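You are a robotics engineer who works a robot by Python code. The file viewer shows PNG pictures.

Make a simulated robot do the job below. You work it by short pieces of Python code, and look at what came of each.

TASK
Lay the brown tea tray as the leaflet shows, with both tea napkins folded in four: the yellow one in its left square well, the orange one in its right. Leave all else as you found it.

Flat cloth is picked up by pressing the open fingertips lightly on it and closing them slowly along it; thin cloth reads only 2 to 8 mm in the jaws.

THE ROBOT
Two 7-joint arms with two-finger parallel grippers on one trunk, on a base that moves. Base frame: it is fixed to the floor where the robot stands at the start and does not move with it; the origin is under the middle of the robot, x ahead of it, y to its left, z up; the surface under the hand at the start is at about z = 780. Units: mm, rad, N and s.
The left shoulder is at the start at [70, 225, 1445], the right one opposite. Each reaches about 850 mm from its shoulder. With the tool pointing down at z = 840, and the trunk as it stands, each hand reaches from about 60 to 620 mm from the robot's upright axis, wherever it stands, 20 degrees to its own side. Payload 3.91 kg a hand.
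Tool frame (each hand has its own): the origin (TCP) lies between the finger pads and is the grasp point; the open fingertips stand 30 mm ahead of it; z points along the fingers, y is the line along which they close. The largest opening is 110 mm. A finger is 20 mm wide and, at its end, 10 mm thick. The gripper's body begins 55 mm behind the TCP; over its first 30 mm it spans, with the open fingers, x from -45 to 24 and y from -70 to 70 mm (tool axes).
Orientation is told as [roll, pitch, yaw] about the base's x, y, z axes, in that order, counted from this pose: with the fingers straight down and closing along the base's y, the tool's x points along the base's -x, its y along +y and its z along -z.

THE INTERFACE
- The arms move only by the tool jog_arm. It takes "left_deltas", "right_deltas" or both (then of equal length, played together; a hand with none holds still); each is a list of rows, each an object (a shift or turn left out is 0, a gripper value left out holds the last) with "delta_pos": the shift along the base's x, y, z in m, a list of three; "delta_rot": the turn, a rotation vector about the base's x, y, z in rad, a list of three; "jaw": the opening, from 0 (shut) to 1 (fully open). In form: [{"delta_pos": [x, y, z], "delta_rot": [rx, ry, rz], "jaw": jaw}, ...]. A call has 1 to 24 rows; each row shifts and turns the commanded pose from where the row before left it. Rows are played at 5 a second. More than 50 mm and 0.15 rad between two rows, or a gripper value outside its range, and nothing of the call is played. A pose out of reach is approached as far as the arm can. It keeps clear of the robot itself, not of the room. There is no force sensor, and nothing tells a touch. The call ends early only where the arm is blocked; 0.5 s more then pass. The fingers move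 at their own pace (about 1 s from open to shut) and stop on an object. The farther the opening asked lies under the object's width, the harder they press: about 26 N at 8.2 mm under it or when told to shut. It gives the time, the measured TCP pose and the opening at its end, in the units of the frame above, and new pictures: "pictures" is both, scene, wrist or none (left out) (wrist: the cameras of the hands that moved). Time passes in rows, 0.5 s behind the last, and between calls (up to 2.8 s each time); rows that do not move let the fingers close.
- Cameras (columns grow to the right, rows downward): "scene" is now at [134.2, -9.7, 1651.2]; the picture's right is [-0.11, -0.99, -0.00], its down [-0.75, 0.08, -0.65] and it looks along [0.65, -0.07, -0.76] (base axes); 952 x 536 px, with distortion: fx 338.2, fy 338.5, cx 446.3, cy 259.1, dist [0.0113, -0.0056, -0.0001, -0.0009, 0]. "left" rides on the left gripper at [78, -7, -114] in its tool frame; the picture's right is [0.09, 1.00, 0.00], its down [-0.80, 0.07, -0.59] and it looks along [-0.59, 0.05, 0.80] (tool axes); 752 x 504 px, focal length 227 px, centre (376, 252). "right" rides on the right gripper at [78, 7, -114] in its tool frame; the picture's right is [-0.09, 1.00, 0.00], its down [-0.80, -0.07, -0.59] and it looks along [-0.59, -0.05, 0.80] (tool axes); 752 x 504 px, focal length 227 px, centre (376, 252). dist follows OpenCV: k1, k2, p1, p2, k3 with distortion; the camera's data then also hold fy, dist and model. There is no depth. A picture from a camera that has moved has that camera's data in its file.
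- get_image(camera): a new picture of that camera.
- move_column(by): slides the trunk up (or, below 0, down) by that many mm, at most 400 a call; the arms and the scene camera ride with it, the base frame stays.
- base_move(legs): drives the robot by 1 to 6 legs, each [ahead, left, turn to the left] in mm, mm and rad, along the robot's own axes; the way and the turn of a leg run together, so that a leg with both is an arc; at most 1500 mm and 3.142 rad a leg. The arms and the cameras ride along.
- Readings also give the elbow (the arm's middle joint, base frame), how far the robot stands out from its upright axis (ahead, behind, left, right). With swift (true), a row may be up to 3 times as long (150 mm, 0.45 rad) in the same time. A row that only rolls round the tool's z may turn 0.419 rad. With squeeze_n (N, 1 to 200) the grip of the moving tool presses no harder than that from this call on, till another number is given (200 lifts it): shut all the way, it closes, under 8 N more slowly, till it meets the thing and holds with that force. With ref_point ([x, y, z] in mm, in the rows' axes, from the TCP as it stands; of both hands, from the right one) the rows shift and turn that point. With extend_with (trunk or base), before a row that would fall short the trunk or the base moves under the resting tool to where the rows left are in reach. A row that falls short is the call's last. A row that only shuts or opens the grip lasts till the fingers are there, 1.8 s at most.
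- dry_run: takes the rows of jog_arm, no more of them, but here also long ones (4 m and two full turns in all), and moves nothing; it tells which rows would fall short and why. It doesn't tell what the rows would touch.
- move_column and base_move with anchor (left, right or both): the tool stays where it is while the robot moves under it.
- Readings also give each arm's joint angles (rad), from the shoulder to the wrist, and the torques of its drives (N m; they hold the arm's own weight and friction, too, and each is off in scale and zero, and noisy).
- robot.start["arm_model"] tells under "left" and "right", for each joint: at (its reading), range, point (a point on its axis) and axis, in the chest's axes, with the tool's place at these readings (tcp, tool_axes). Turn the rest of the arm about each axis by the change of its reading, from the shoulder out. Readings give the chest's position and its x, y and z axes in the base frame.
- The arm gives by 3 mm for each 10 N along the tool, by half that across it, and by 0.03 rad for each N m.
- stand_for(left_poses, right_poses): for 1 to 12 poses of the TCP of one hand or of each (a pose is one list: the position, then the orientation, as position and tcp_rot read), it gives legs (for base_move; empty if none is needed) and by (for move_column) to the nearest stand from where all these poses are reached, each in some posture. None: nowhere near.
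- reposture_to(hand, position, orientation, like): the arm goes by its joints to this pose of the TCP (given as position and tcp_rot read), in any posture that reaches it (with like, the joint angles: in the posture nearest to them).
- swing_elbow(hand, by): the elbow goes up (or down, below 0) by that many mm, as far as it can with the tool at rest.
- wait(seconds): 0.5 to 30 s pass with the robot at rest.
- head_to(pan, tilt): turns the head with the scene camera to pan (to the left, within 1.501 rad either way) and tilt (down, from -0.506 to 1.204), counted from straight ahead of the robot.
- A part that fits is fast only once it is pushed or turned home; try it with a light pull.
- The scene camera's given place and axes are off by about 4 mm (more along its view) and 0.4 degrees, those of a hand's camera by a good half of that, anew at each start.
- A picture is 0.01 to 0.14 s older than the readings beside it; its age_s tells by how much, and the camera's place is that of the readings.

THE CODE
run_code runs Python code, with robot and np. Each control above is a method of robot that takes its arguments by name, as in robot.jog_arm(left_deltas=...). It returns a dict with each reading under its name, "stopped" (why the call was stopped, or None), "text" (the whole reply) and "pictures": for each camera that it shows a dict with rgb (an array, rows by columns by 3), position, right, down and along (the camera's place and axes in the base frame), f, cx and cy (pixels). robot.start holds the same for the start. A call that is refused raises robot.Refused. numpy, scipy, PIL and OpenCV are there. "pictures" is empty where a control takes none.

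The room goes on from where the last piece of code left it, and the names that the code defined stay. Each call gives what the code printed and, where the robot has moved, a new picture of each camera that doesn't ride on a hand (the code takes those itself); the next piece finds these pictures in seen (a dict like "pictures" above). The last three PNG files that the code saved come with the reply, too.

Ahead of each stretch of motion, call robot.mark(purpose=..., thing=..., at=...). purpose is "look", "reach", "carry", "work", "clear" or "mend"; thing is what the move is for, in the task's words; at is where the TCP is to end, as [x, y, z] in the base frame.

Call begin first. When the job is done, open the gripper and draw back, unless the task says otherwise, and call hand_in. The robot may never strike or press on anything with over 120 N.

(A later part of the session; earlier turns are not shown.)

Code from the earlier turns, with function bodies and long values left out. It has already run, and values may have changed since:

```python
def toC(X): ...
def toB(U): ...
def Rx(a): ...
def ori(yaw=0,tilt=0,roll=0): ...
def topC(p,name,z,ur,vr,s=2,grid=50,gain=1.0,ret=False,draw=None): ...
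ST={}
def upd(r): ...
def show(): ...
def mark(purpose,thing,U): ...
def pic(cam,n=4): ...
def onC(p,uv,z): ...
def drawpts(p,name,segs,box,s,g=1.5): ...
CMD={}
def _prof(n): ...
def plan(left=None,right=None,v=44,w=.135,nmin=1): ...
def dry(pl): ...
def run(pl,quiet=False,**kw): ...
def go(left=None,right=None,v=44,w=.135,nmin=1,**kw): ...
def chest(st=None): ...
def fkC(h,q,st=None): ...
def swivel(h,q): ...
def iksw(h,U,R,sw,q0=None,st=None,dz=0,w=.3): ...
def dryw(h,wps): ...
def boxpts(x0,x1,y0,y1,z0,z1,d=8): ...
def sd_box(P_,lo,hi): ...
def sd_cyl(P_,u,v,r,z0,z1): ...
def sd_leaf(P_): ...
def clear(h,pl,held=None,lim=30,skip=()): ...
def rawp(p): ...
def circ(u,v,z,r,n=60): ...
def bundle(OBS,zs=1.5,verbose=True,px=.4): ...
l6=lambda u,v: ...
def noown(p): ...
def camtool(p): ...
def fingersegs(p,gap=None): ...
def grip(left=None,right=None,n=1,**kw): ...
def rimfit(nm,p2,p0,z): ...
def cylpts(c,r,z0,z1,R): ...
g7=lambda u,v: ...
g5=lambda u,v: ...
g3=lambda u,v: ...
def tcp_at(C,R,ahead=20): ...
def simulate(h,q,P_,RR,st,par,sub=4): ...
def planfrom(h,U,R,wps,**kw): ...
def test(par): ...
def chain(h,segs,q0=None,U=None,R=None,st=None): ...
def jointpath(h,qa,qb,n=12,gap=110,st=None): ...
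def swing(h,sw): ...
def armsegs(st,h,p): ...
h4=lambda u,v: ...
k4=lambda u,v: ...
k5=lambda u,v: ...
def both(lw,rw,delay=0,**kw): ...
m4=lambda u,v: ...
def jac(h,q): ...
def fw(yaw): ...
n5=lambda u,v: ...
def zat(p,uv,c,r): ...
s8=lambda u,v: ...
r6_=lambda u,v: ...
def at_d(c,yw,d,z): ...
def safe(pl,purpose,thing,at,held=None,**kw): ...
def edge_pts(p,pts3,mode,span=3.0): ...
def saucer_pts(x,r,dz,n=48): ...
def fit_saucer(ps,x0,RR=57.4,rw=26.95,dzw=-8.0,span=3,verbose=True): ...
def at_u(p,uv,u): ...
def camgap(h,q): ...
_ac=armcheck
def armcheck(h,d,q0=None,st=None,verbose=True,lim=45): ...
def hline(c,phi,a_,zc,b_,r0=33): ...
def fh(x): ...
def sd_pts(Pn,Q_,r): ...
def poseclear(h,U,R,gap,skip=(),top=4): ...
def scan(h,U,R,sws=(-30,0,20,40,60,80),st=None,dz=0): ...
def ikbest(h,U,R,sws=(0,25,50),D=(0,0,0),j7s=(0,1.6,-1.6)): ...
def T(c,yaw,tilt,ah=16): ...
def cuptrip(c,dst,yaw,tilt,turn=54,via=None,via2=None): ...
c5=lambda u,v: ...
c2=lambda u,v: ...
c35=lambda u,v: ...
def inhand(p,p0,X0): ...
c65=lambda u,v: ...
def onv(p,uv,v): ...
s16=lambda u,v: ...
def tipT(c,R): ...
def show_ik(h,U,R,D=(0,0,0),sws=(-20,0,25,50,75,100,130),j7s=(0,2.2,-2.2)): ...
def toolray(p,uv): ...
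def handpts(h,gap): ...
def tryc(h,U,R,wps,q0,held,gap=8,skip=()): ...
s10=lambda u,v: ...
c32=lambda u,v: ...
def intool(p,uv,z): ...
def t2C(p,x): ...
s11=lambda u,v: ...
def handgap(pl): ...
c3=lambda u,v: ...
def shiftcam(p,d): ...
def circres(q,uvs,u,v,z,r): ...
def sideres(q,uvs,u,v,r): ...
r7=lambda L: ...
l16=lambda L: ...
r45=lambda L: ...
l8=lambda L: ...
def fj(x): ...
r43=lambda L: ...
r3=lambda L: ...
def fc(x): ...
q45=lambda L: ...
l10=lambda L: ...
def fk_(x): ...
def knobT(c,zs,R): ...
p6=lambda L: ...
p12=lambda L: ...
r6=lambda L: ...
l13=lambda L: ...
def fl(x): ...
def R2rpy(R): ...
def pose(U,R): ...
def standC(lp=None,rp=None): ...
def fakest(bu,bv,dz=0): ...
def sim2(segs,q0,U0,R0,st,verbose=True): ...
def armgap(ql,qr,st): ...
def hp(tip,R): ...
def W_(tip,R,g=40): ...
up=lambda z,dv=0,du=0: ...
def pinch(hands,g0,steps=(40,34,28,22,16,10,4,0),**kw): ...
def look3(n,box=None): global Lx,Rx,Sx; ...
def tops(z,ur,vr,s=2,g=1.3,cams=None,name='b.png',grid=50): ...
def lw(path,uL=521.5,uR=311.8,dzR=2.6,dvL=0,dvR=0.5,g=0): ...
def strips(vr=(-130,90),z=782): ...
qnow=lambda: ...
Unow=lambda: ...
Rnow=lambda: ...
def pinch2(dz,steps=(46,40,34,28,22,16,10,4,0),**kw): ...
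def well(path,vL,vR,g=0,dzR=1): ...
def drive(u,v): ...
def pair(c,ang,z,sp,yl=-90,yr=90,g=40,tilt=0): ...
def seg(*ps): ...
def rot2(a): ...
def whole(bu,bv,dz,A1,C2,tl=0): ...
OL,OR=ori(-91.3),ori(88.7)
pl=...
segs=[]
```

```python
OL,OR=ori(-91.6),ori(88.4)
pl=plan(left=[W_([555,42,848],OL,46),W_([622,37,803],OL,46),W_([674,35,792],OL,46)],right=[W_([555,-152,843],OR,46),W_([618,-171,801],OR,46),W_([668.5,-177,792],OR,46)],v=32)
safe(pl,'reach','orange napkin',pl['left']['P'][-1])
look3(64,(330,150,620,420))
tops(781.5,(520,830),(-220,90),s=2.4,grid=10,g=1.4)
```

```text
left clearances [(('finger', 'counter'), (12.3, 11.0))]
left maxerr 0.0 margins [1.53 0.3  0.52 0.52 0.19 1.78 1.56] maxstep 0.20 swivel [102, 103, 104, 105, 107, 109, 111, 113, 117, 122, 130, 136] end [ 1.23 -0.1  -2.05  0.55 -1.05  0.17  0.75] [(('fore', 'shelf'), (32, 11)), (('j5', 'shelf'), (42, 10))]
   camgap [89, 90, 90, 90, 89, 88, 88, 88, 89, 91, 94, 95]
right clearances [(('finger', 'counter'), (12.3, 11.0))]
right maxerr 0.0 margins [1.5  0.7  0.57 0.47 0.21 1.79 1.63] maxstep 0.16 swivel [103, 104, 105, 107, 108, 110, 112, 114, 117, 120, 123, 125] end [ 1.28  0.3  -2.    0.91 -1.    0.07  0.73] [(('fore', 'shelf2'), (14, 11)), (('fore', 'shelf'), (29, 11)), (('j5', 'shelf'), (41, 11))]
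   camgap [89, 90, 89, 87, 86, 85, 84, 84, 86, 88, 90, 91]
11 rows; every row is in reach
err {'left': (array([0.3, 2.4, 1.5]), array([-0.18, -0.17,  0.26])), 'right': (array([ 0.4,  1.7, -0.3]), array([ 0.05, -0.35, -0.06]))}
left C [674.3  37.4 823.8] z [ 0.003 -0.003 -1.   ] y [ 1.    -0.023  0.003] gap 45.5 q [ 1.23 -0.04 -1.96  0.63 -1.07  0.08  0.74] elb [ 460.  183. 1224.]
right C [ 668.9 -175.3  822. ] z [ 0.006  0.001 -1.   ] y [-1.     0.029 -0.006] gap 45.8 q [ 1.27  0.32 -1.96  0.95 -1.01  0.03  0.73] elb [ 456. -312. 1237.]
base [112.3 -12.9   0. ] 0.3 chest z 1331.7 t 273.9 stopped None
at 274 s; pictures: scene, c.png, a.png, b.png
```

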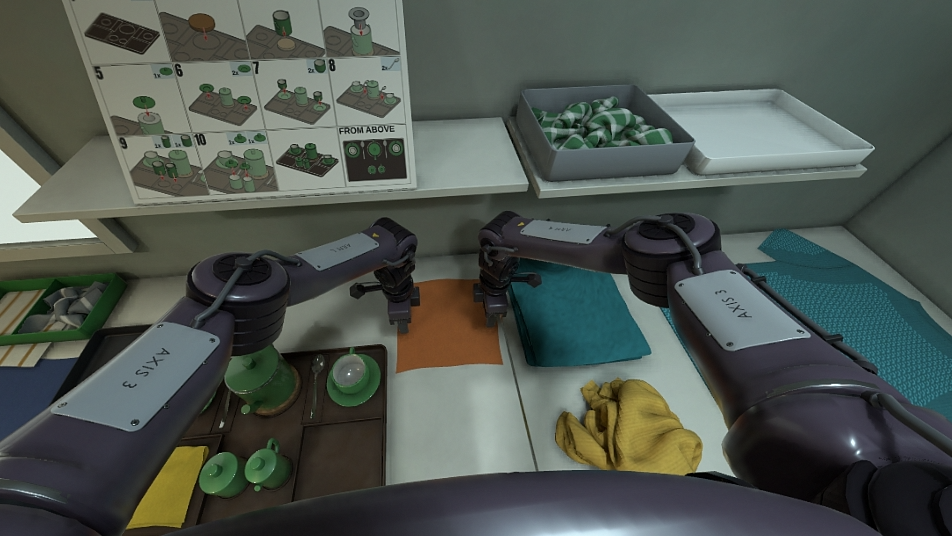

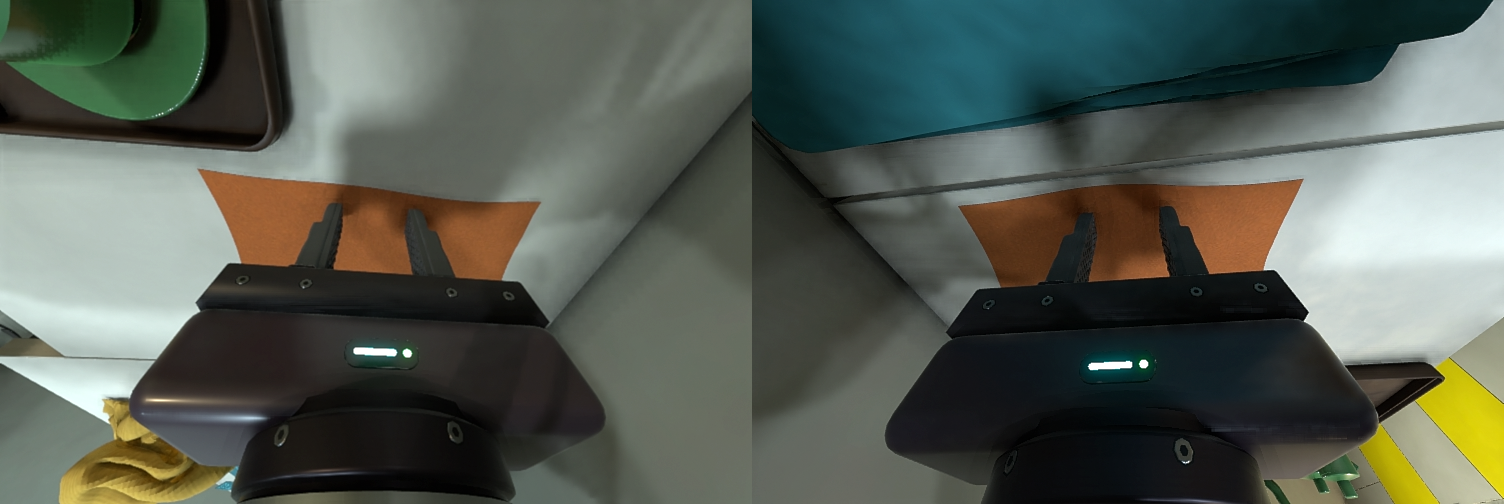

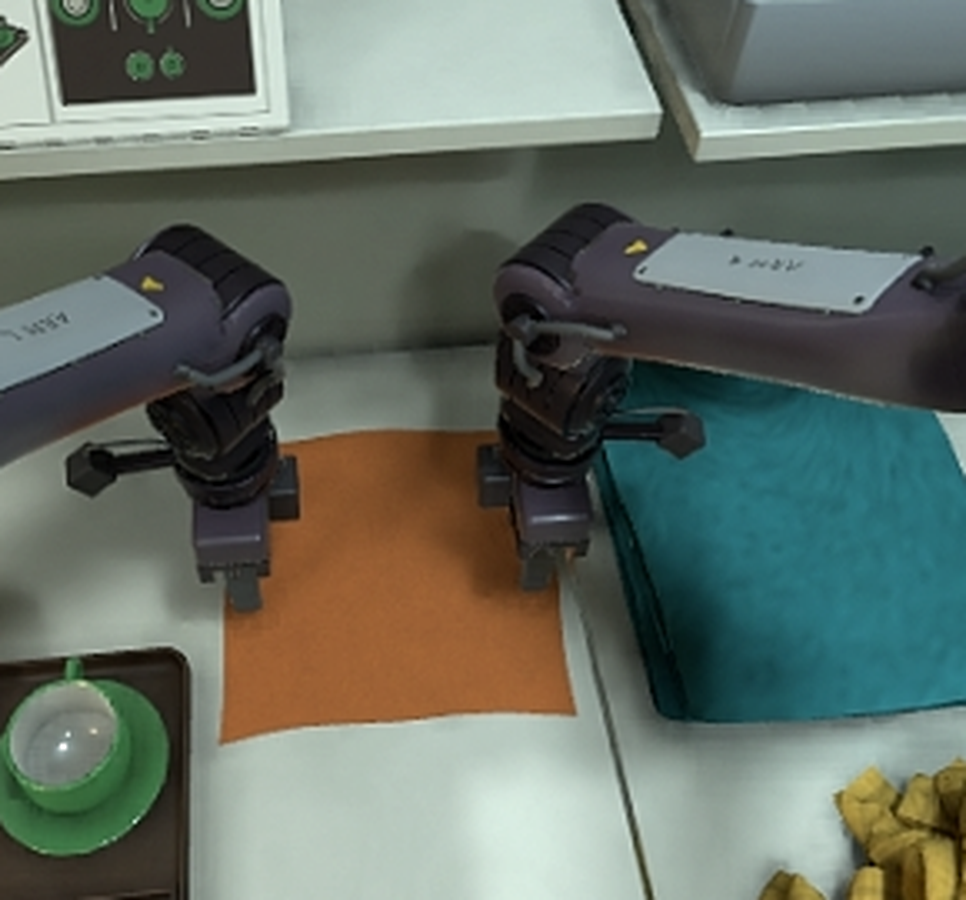

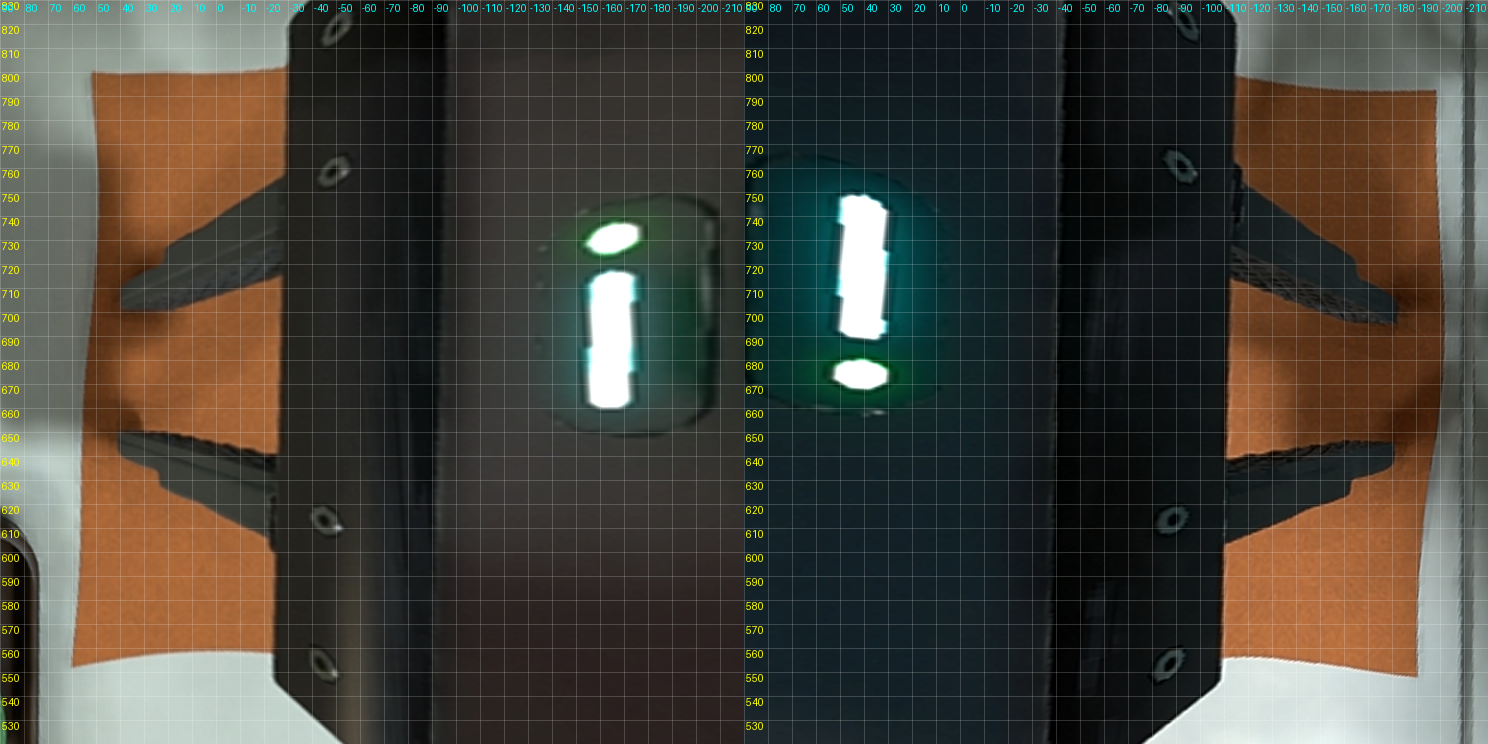

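```python
pl=plan(left=[([675.2,34,807.3],OL,46)],right=[([669.1,-178.5,809.0],OR,46)],v=6,nmin=3)
mark('reach','orange napkin',pl['left']['P'][-1])
run(pl)
e={h:toC(ST[h+'_position'])[2]-CMD[h][0][2] for h in CMD}
def pinch3(dz,g0=46,step=3.6,**kw):
    gs=list(np.arange(g0-step,0,-step))+[0,0]; k={}
    for h,d in dz.items():
        rows=[{'jaw':float(g/110),'delta_pos':[0,0,d/1000/len(gs)]} for g in gs]
        k[h+'_deltas']=rows; CMD[h][2]=0; CMD[h][0]=CMD[h][0]+np.array([0,0,d])
    r=upd(robot.jog_arm(**k,**kw)); print('gaps',ST['left_finger_gap'],ST['right_finger_gap'],r['stopped']); return r
if e['left']>3.2 and e['right']>1.5:
    mark('work','orange napkin',CMD['left'][0]); pinch3({'left':-0.3,'right':-0.3}); show()
look3(65,(330,220,580,420))
tops(781.5,(520,830),(-220,90),s=2.4,grid=10,g=1.4)
```

```text
err {'left': (array([ 1.5, -0.5,  3.4]), array([-0.12, -0.17,  0.26])), 'right': (array([0.4, 1.8, 3.1]), array([ 0.16, -0.35, -0.06]))}
left C [676.7  33.5 810.7] z [ 0.003 -0.002 -1.   ] y [ 1.    -0.023  0.003] gap 45.6 q [ 1.19 -0.12 -2.    0.49 -1.05  0.13  0.7 ] elb [ 453.  162. 1213.]
right C [ 669.5 -176.7  812.1] z [ 0.006  0.003 -1.   ] y [-1.     0.029 -0.006] gap 45.3 q [ 1.25  0.3  -1.96  0.89 -0.99  0.04  0.7 ] elb [ 456. -303. 1229.]
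base [112.3 -12.9   0. ] 0.3 chest z 1331.4 t 274.9 stopped None
gaps 2.0 2.2 None
left C [677.   34.3 811. ] z [ 0.001  0.002 -1.   ] y [ 1.    -0.031  0.001] gap 2.0 q [ 1.19 -0.13 -2.    0.47 -1.05  0.14  0.69] elb [ 452.  160. 1216.]
right C [ 669.7 -176.8  811.9] z [-0.    -0.001 -1.   ] y [-1.     0.028  0.   ] gap 2.2 q [ 1.25  0.29 -1.96  0.88 -1.    0.04  0.7 ] elb [ 457. -301. 1232.]
base [112.3 -12.9   0. ] 0.3 chest z 1331.1 t 285.9 stopped None
at 286 s; pictures: scene, c.png, a.png, b.png
```

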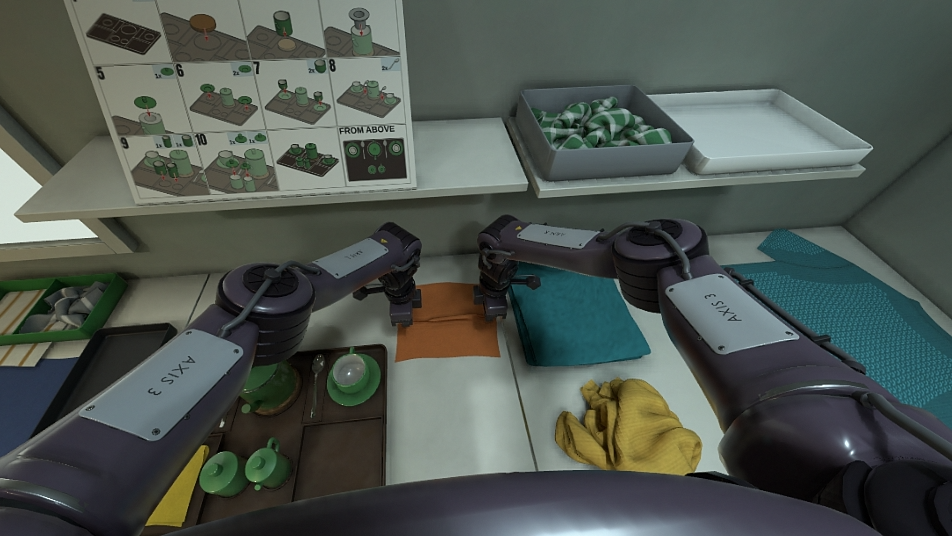

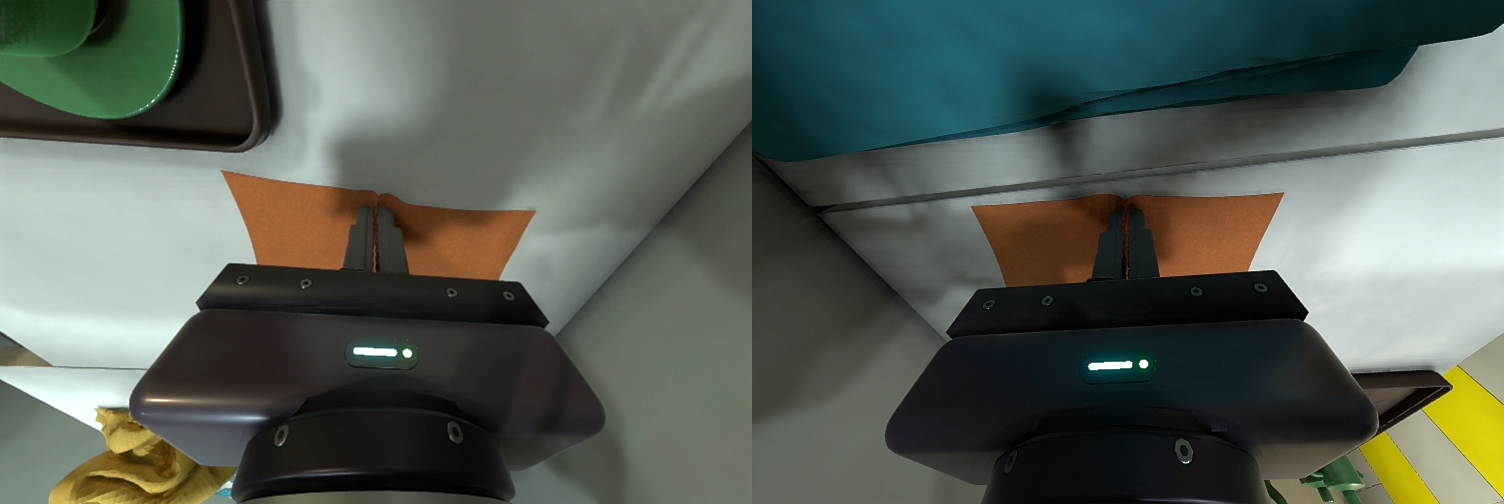

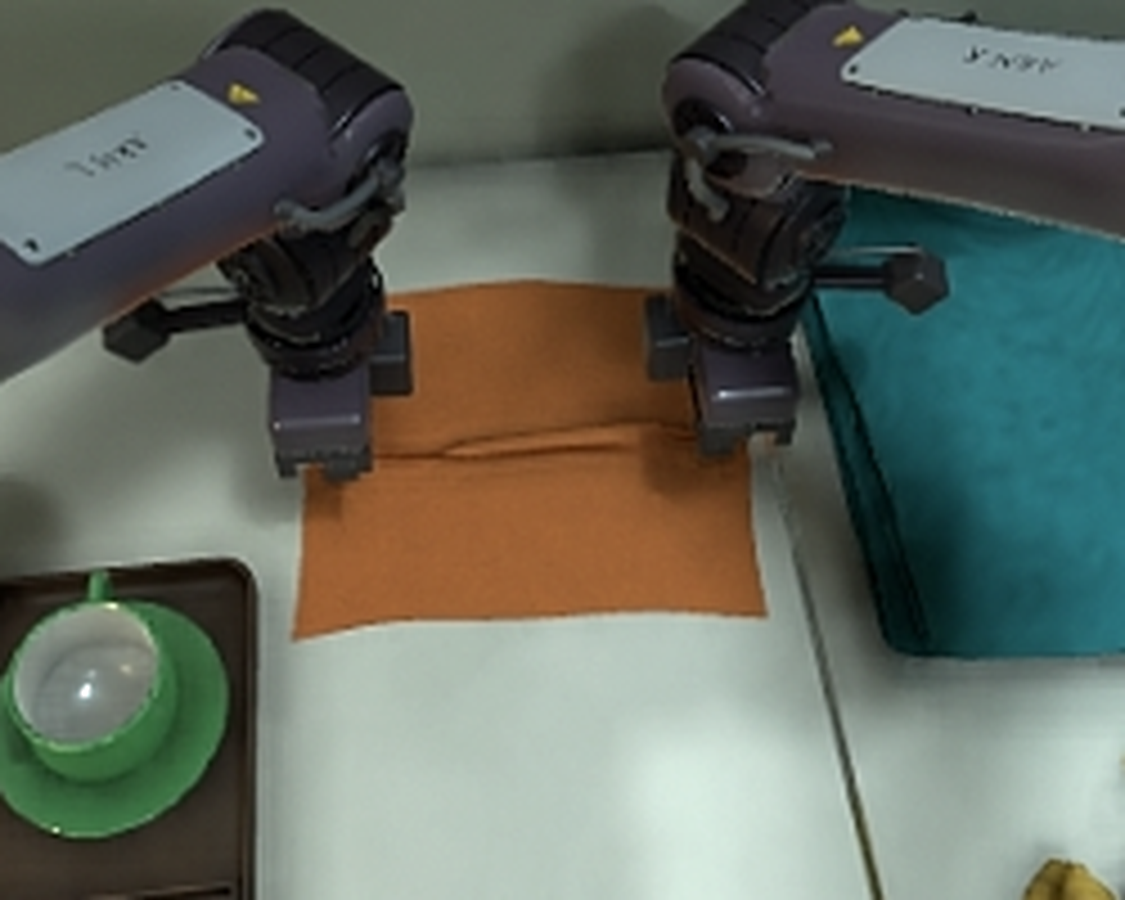

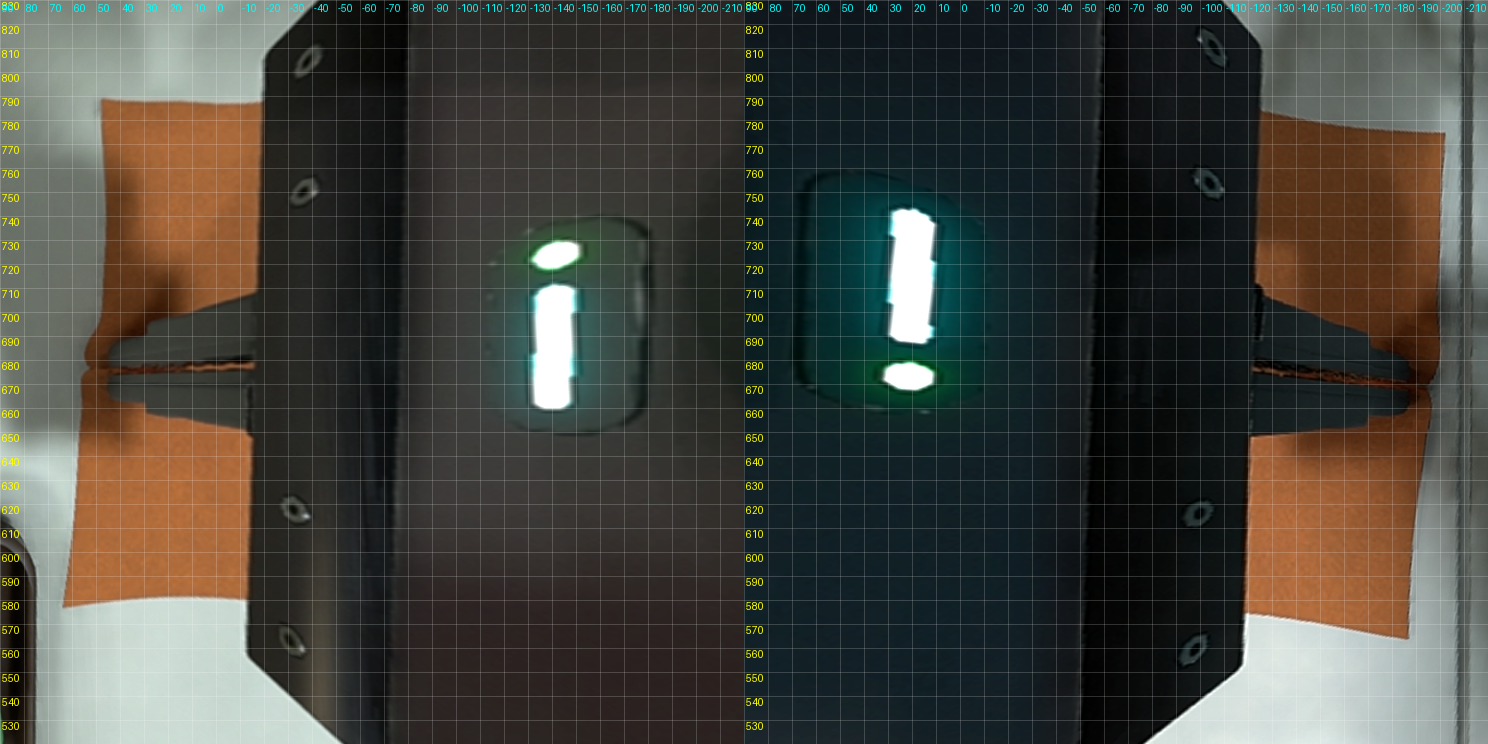

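```python
U=CMD['left'][0].copy()
pl=plan(left=[(U+[2,0,5.5],OL,8),(U+[9.5,0,6],OL,24)],v=5,nmin=3)
print(len(pl['left']['rows']),dry(pl)['text'][:80])
mark('mend','orange napkin',pl['left']['P'][-1])
run(pl)
look3(66,(330,220,580,420))
topC(Lx,'b.png',781.5,(540,820),(-30,90),s=4.5,grid=10,gain=1.5);
```

```text
4 rows; every row is in reach
4 every row is in reach
err {'left': (array([-0.1, -0.1,  1.6]), array([0.29, 0.11, 0.21]))}
left C [684.6  33.9 814.6] z [-0.002  0.005 -1.   ] y [ 1.    -0.024 -0.002] gap 24.0 q [ 1.19 -0.19 -2.1   0.38 -1.04  0.25  0.71] elb [ 449.  143. 1214.]
right C [ 669.8 -176.8  811.9] z [-0.001 -0.001 -1.   ] y [-1.     0.028  0.001] gap 2.2 q [ 1.25  0.29 -1.96  0.89 -1.    0.04  0.7 ] elb [ 459. -302. 1228.]
base [112.3 -12.9   0. ] 0.3 chest z 1330.3 t 287.9 stopped None
at 288 s; pictures: scene, c.png, a.png, b.png
```

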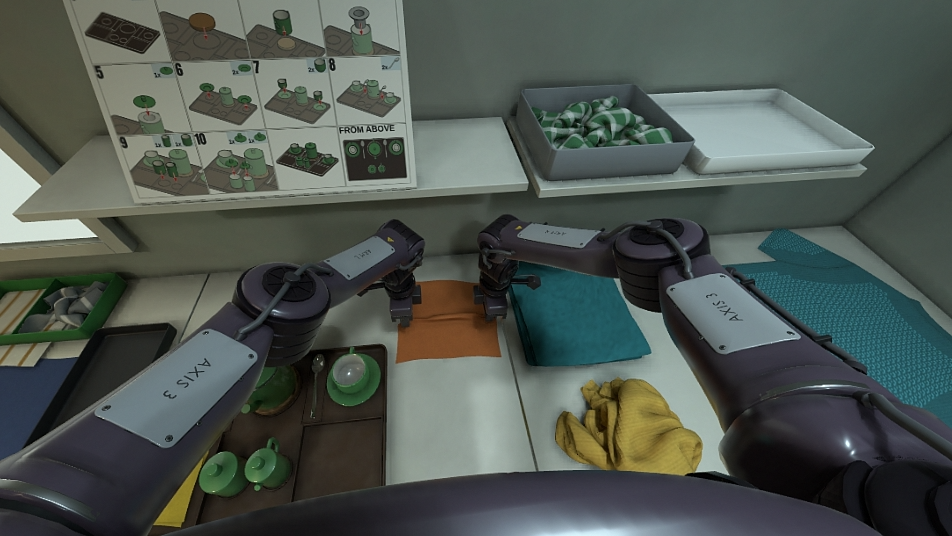

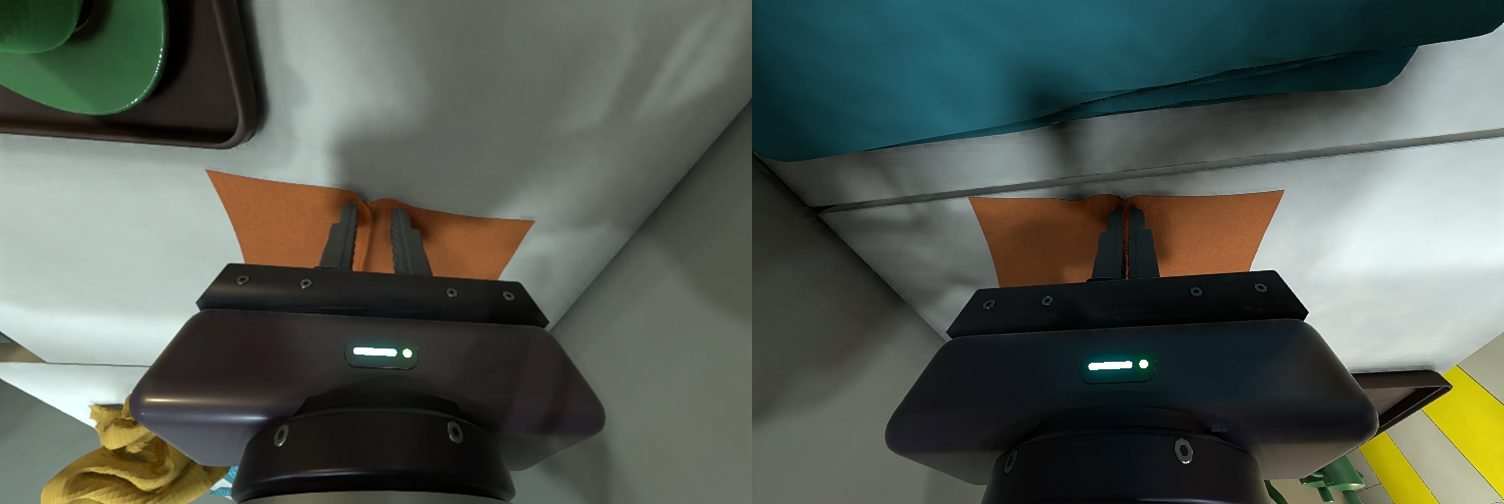

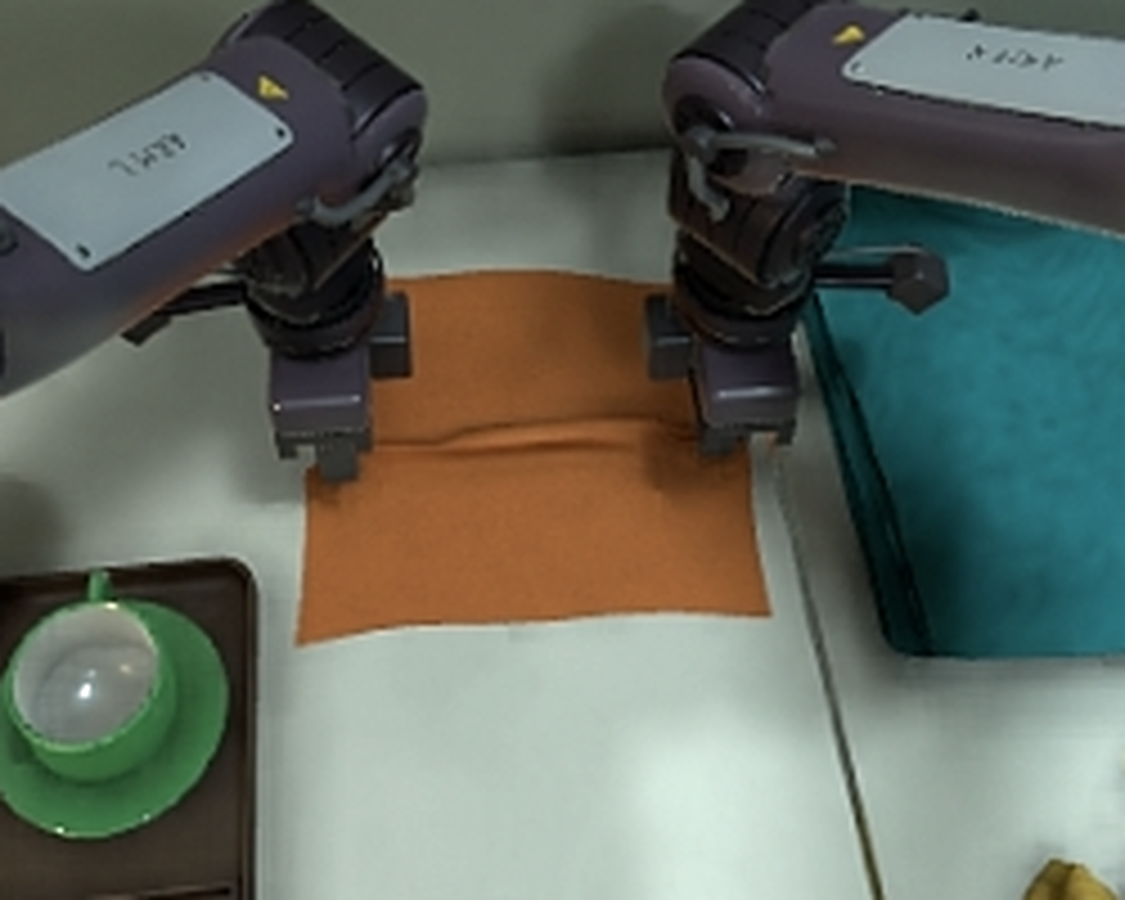

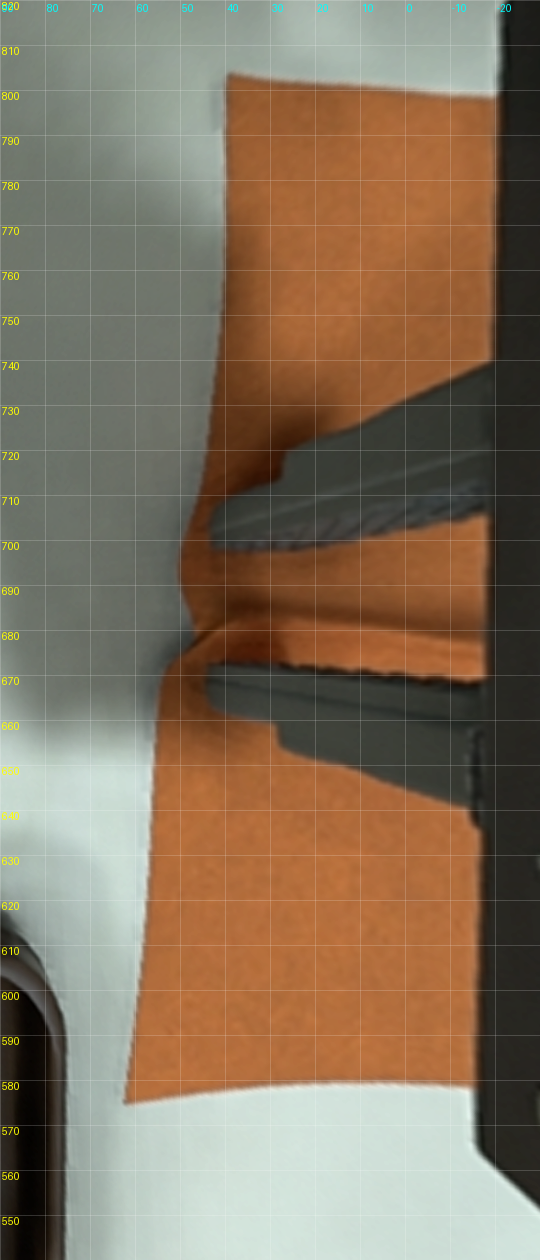

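```python
U=CMD['left'][0].copy()
pl=plan(left=[(U+[4.3,0,0.3],OL,33),(U+[4.5,0,-6.2],OL,33)],v=4,nmin=4)
armcheck('left',pl['left']); r=dry(pl)
if 'every row' in r['text']:
    mark('mend','orange napkin',pl['left']['P'][-1]); run(pl)
    Lq=pic('left'); topC(Lq,'a.png',781.5,(540,820),(-30,90),s=4.5,grid=10,gain=1.5);
```

```text
left maxerr 0.0 margins [1.77 0.12 0.12 0.2  0.43 1.47 2.12] maxstep 0.15 swivel [151, -178, -174, -174, -175] end [ 1.16 -0.28 -2.44  0.26 -0.9   0.54  0.88] [(('fore', 'shelf'), (38, 0))]
   camgap [98, 101, 101, 100, 99]
4 rows; every row is in reach
err {'left': (array([ 1.3, -0.8,  5. ]), array([ 0.29, -0.01,  0.09]))}
left C [690.5  33.2 811.8] z [ 0.     0.005 -1.   ] y [ 1.    -0.026  0.   ] gap 33.0 q [ 1.18 -0.25 -2.31  0.3  -0.97  0.43  0.8 ] elb [ 442.  124. 1210.]
right C [ 669.7 -176.9  811.9] z [-0.    -0.001 -1.   ] y [-1.     0.028  0.   ] gap 2.2 q [ 1.25  0.29 -1.96  0.88 -1.    0.04  0.7 ] elb [ 458. -303. 1230.]
base [112.3 -12.9   0. ] 0.3 chest z 1331.0 t 289.2 stopped None
at 289 s; pictures: scene, a.png
```

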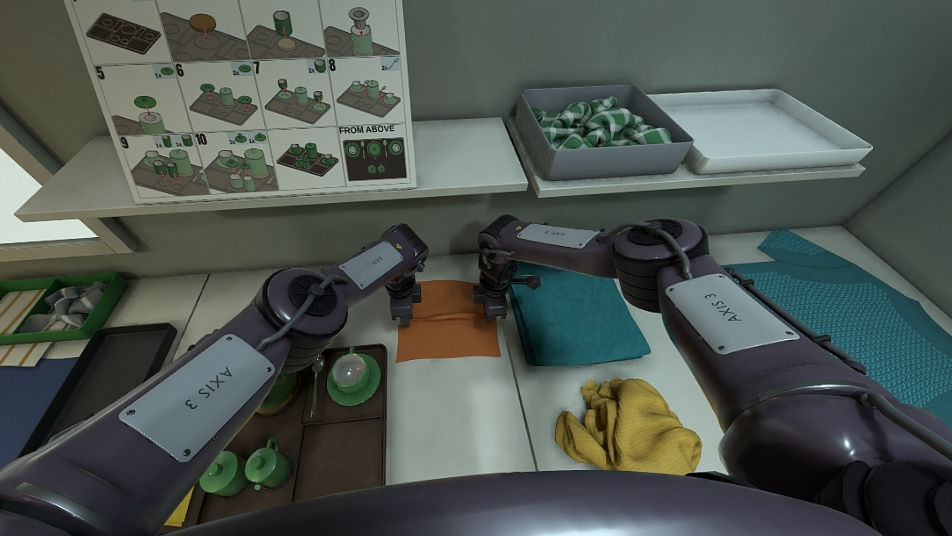

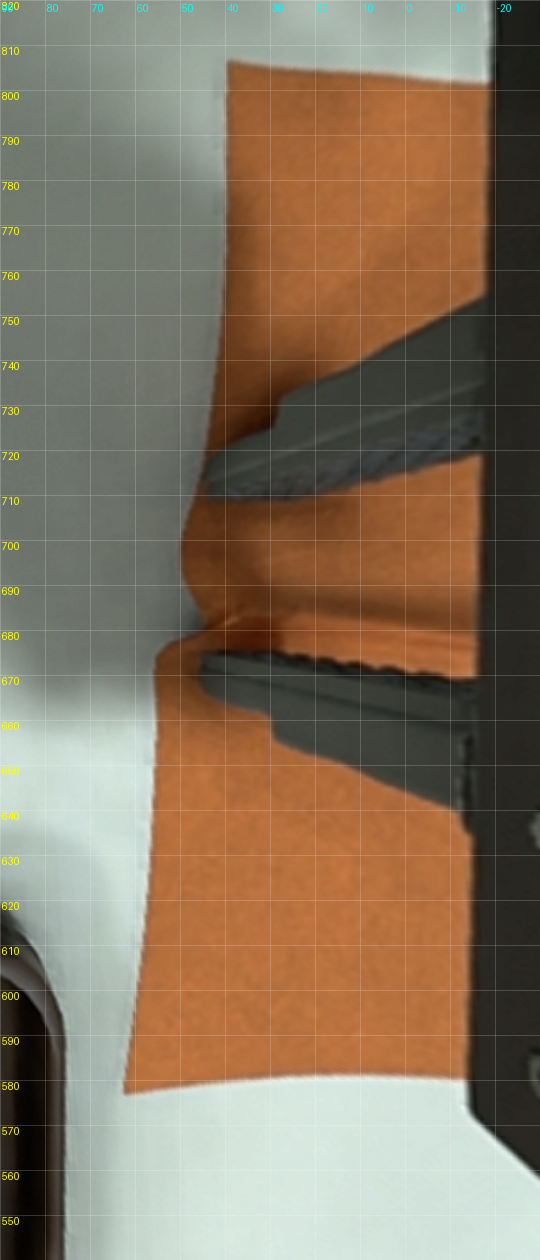

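```python
gs=[29.5,26,22.5,19,15.5,12,8.5,4.5,0,0,0]
sh=[-1.2]*9+[0,0]
rows=[{'jaw':g/110,'delta_pos':[float(x) for x in toB(np.array([s,0.1 if s else 0,0.04 if s else 0]))/1000]} for g,s in zip(gs,sh)]
mark('mend','orange napkin',CMD['left'][0]+[-10.8,0,0])
r=upd(robot.jog_arm(left_deltas=rows)); CMD['left'][0]=CMD['left'][0]+np.array([-10.8,0.9,0.36]); CMD['left'][2]=0
show()
look3(67,(330,220,580,420))
tops(781.5,(520,830),(-220,90),s=2.4,grid=10,g=1.4)
```

```text
left C [678.7  34.5 811.1] z [ 0.006  0.002 -1.   ] y [ 1.    -0.027  0.006] gap 2.9 q [ 1.23 -0.13 -2.16  0.52 -0.98  0.25  0.81] elb [ 456.  160. 1222.]
right C [ 669.8 -176.8  811.9] z [-0.    -0.001 -1.   ] y [-1.     0.028  0.   ] gap 2.2 q [ 1.25  0.29 -1.96  0.88 -1.    0.04  0.7 ] elb [ 458. -303. 1230.]
base [112.3 -12.9   0. ] 0.3 chest z 1330.9 t 291.5 stopped None
at 292 s; pictures: scene, c.png, a.png, b.png
```

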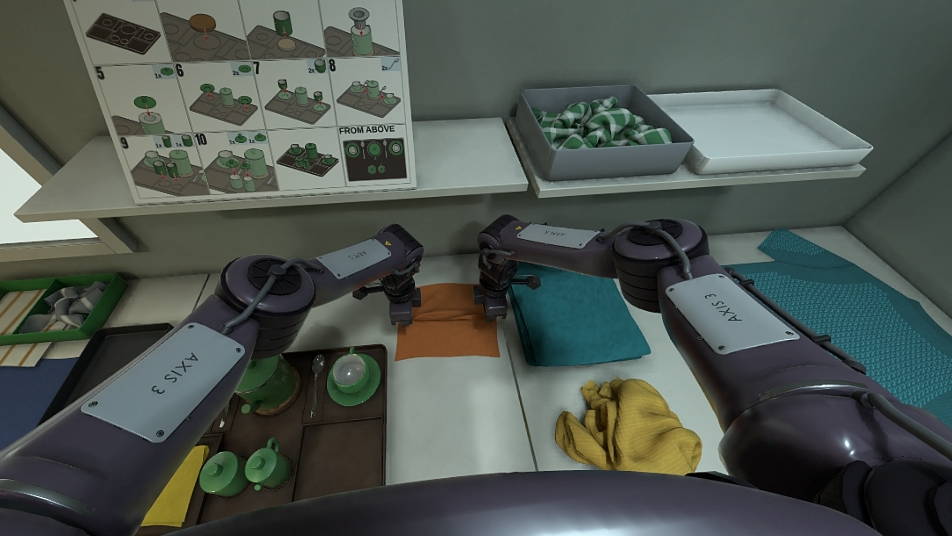

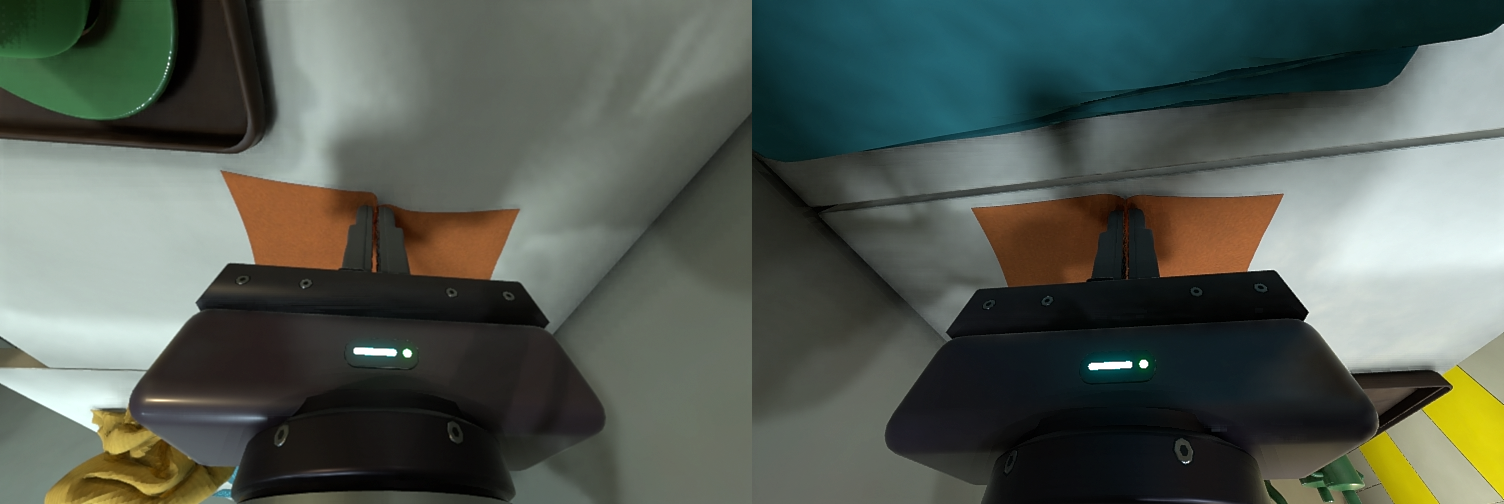

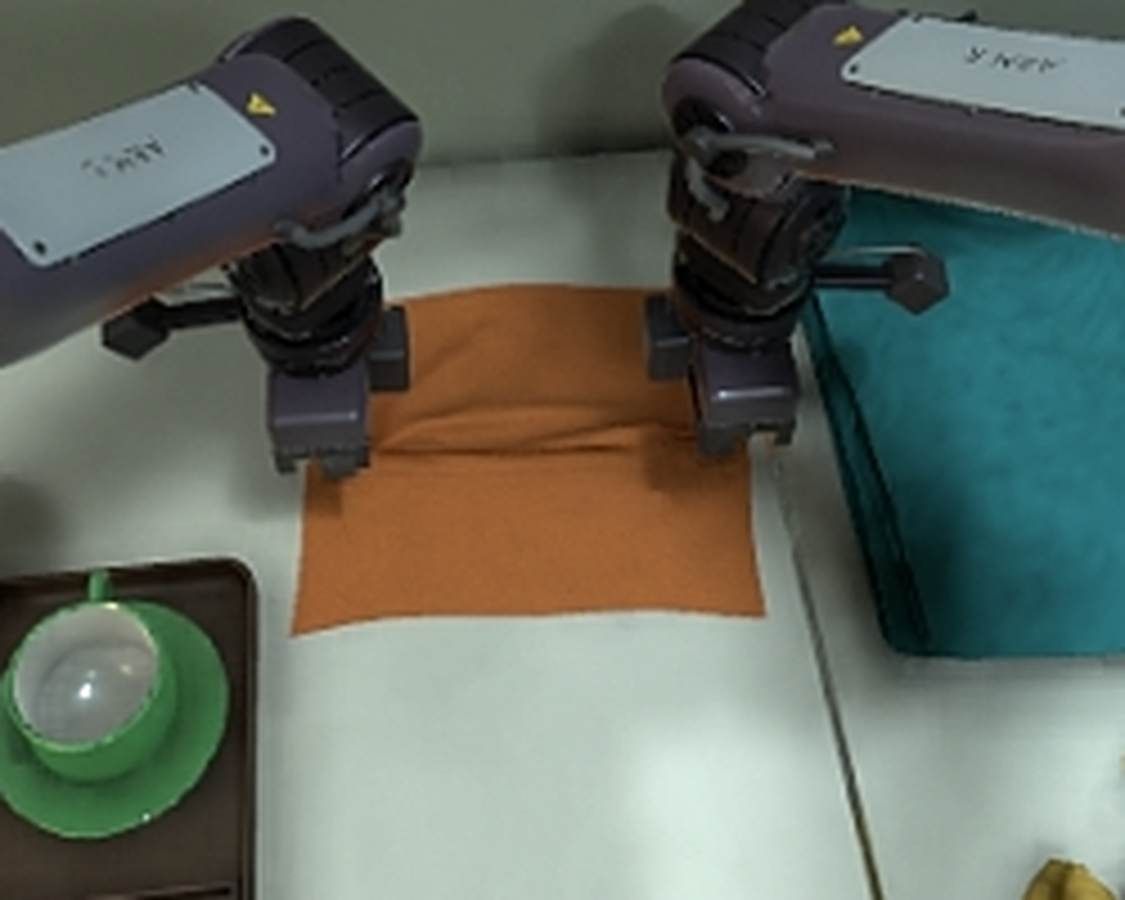

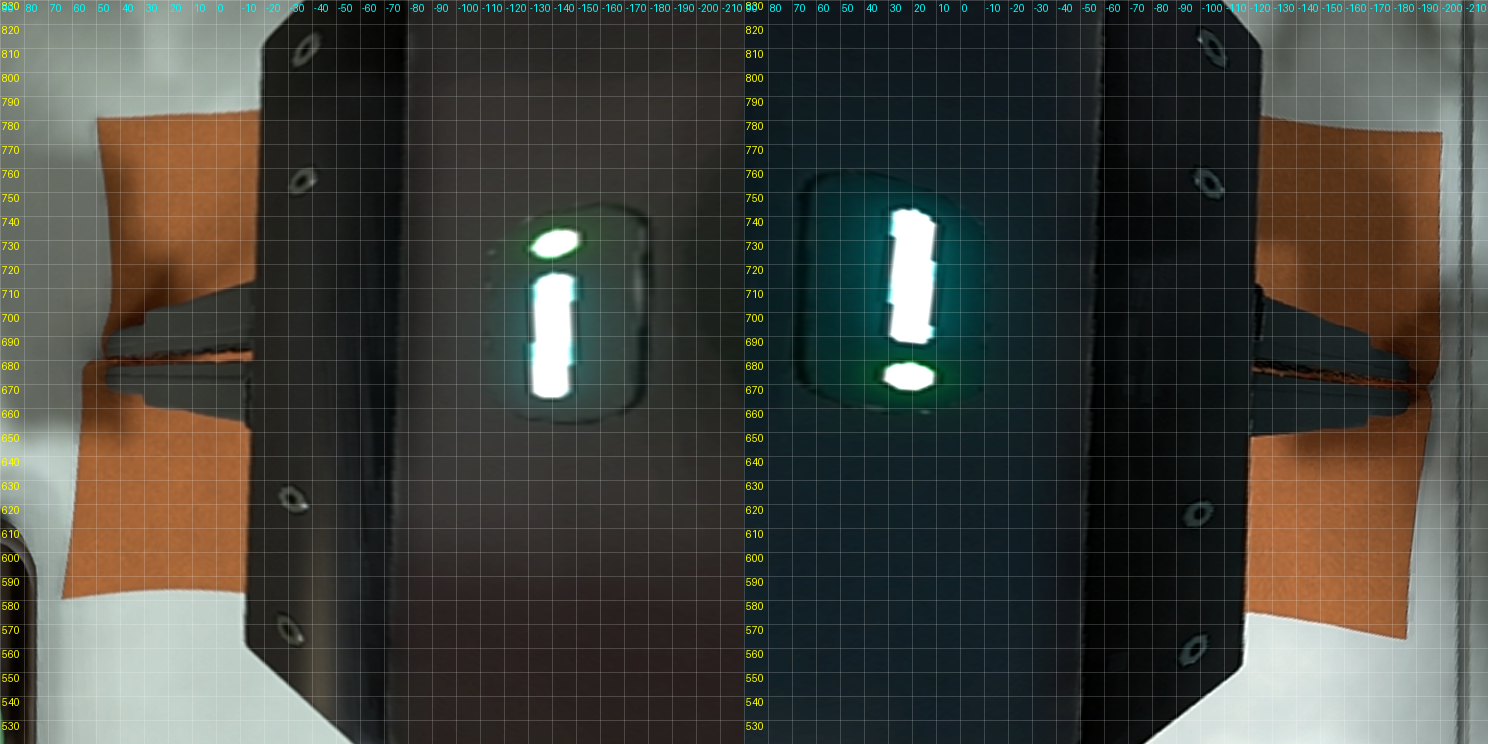

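```python
A1=-45; dA=rot2(A1)@np.array([-1,0]); C2=np.array([460,-74]); c1=C2+dA*48; c0=c1-dA*118
P_=lambda c,a,z,g=0,sp=210.5:pair(c,a,z,sp,yl=-89.2,yr=90.8,g=g)
pl=plan(**seg(P_((668,-71),-2.4,793),P_((618,-72),-4,813),P_((580,-80),-9,848),P_((552,-93),-18,878),P_((528,-108),-31,902),P_(c0,A1,912)),v=22,w=.085)
print(c0,c1,handgap(pl))
safe(pl,'work','orange napkin',pl['left']['P'][-1])
look3(68,(380,260,660,480))
```

```text
[ 509.49747468 -123.49747468] [426.0588745 -40.0588745] [104, 102, 101, 101, 101, 101, 101, 100, 98, 96, 96, 96, 97, 98, 98, 99, 100, 101]
left clearances [(('finger', 'counter'), (-2.8, 0.0))]
left maxerr 0.0 margins [1.39 0.25 0.39 0.45 0.32 1.73 2.01] maxstep 0.19 swivel [142, 136, 124, 119, 117, 118, 119, 121, 122] end [ 1.58 -0.02 -2.02  1.3  -1.14  0.12  0.57] [(('fore', 'shelf'), (30, 3)), (('j5', 'shelf'), (33, 7)), (('fore', 'leaflet'), (42, 9))]
   camgap [99, 99, 98, 95, 93, 92, 91, 91, 90, 90, 90, 90, 90, 91, 91, 91, 92, 92]
right clearances [(('finger', 'counter'), (-1.3, 0.0))]
right maxerr 0.0 margins [1.59 0.69 0.6  0.33 0.19 1.67 1.01] maxstep 0.14 swivel [123, 121, 115, 112, 109, 107, 105, 104, 103] end [ 1.38  0.94 -1.85  2.19 -1.27 -0.34  1.99] [(('fore', 'shelf2'), (15, 2)), (('fore', 'shelf'), (29, 2)), (('j5', 'shelf2'), (29, 6))]
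   camgap [89, 89, 88, 86, 85, 84, 84, 85, 86, 87, 89, 89, 90, 90, 91, 92, 93, 94]
17 rows; every row is in reach
err {'left': (array([ 0.4, -0.2, -0.1]), array([0.24, 0.17, 0.06])), 'right': (array([-0.6,  1.6, -0.1]), array([ 0.16,  0.  , -0.09]))}
left C [584.3 -49.2 942.2] z [-0.003  0.004 -1.   ] y [ 0.718 -0.696 -0.005] gap 2.9 q [ 1.56  0.   -1.99  1.31 -1.16  0.09  0.56] elb [ 481.  199. 1318.]
right C [ 434.5 -196.3  942.2] z [-0.     0.003 -1.   ] y [-0.716  0.698  0.002] gap 2.2 q [ 1.37  0.94 -1.84  2.2  -1.28 -0.35  2.  ] elb [ 371. -465. 1285.]
base [112.3 -12.9   0. ] 0.3 chest z 1330.8 t 296.1 stopped None
at 297 s; pictures: scene, c.png, a.png
```

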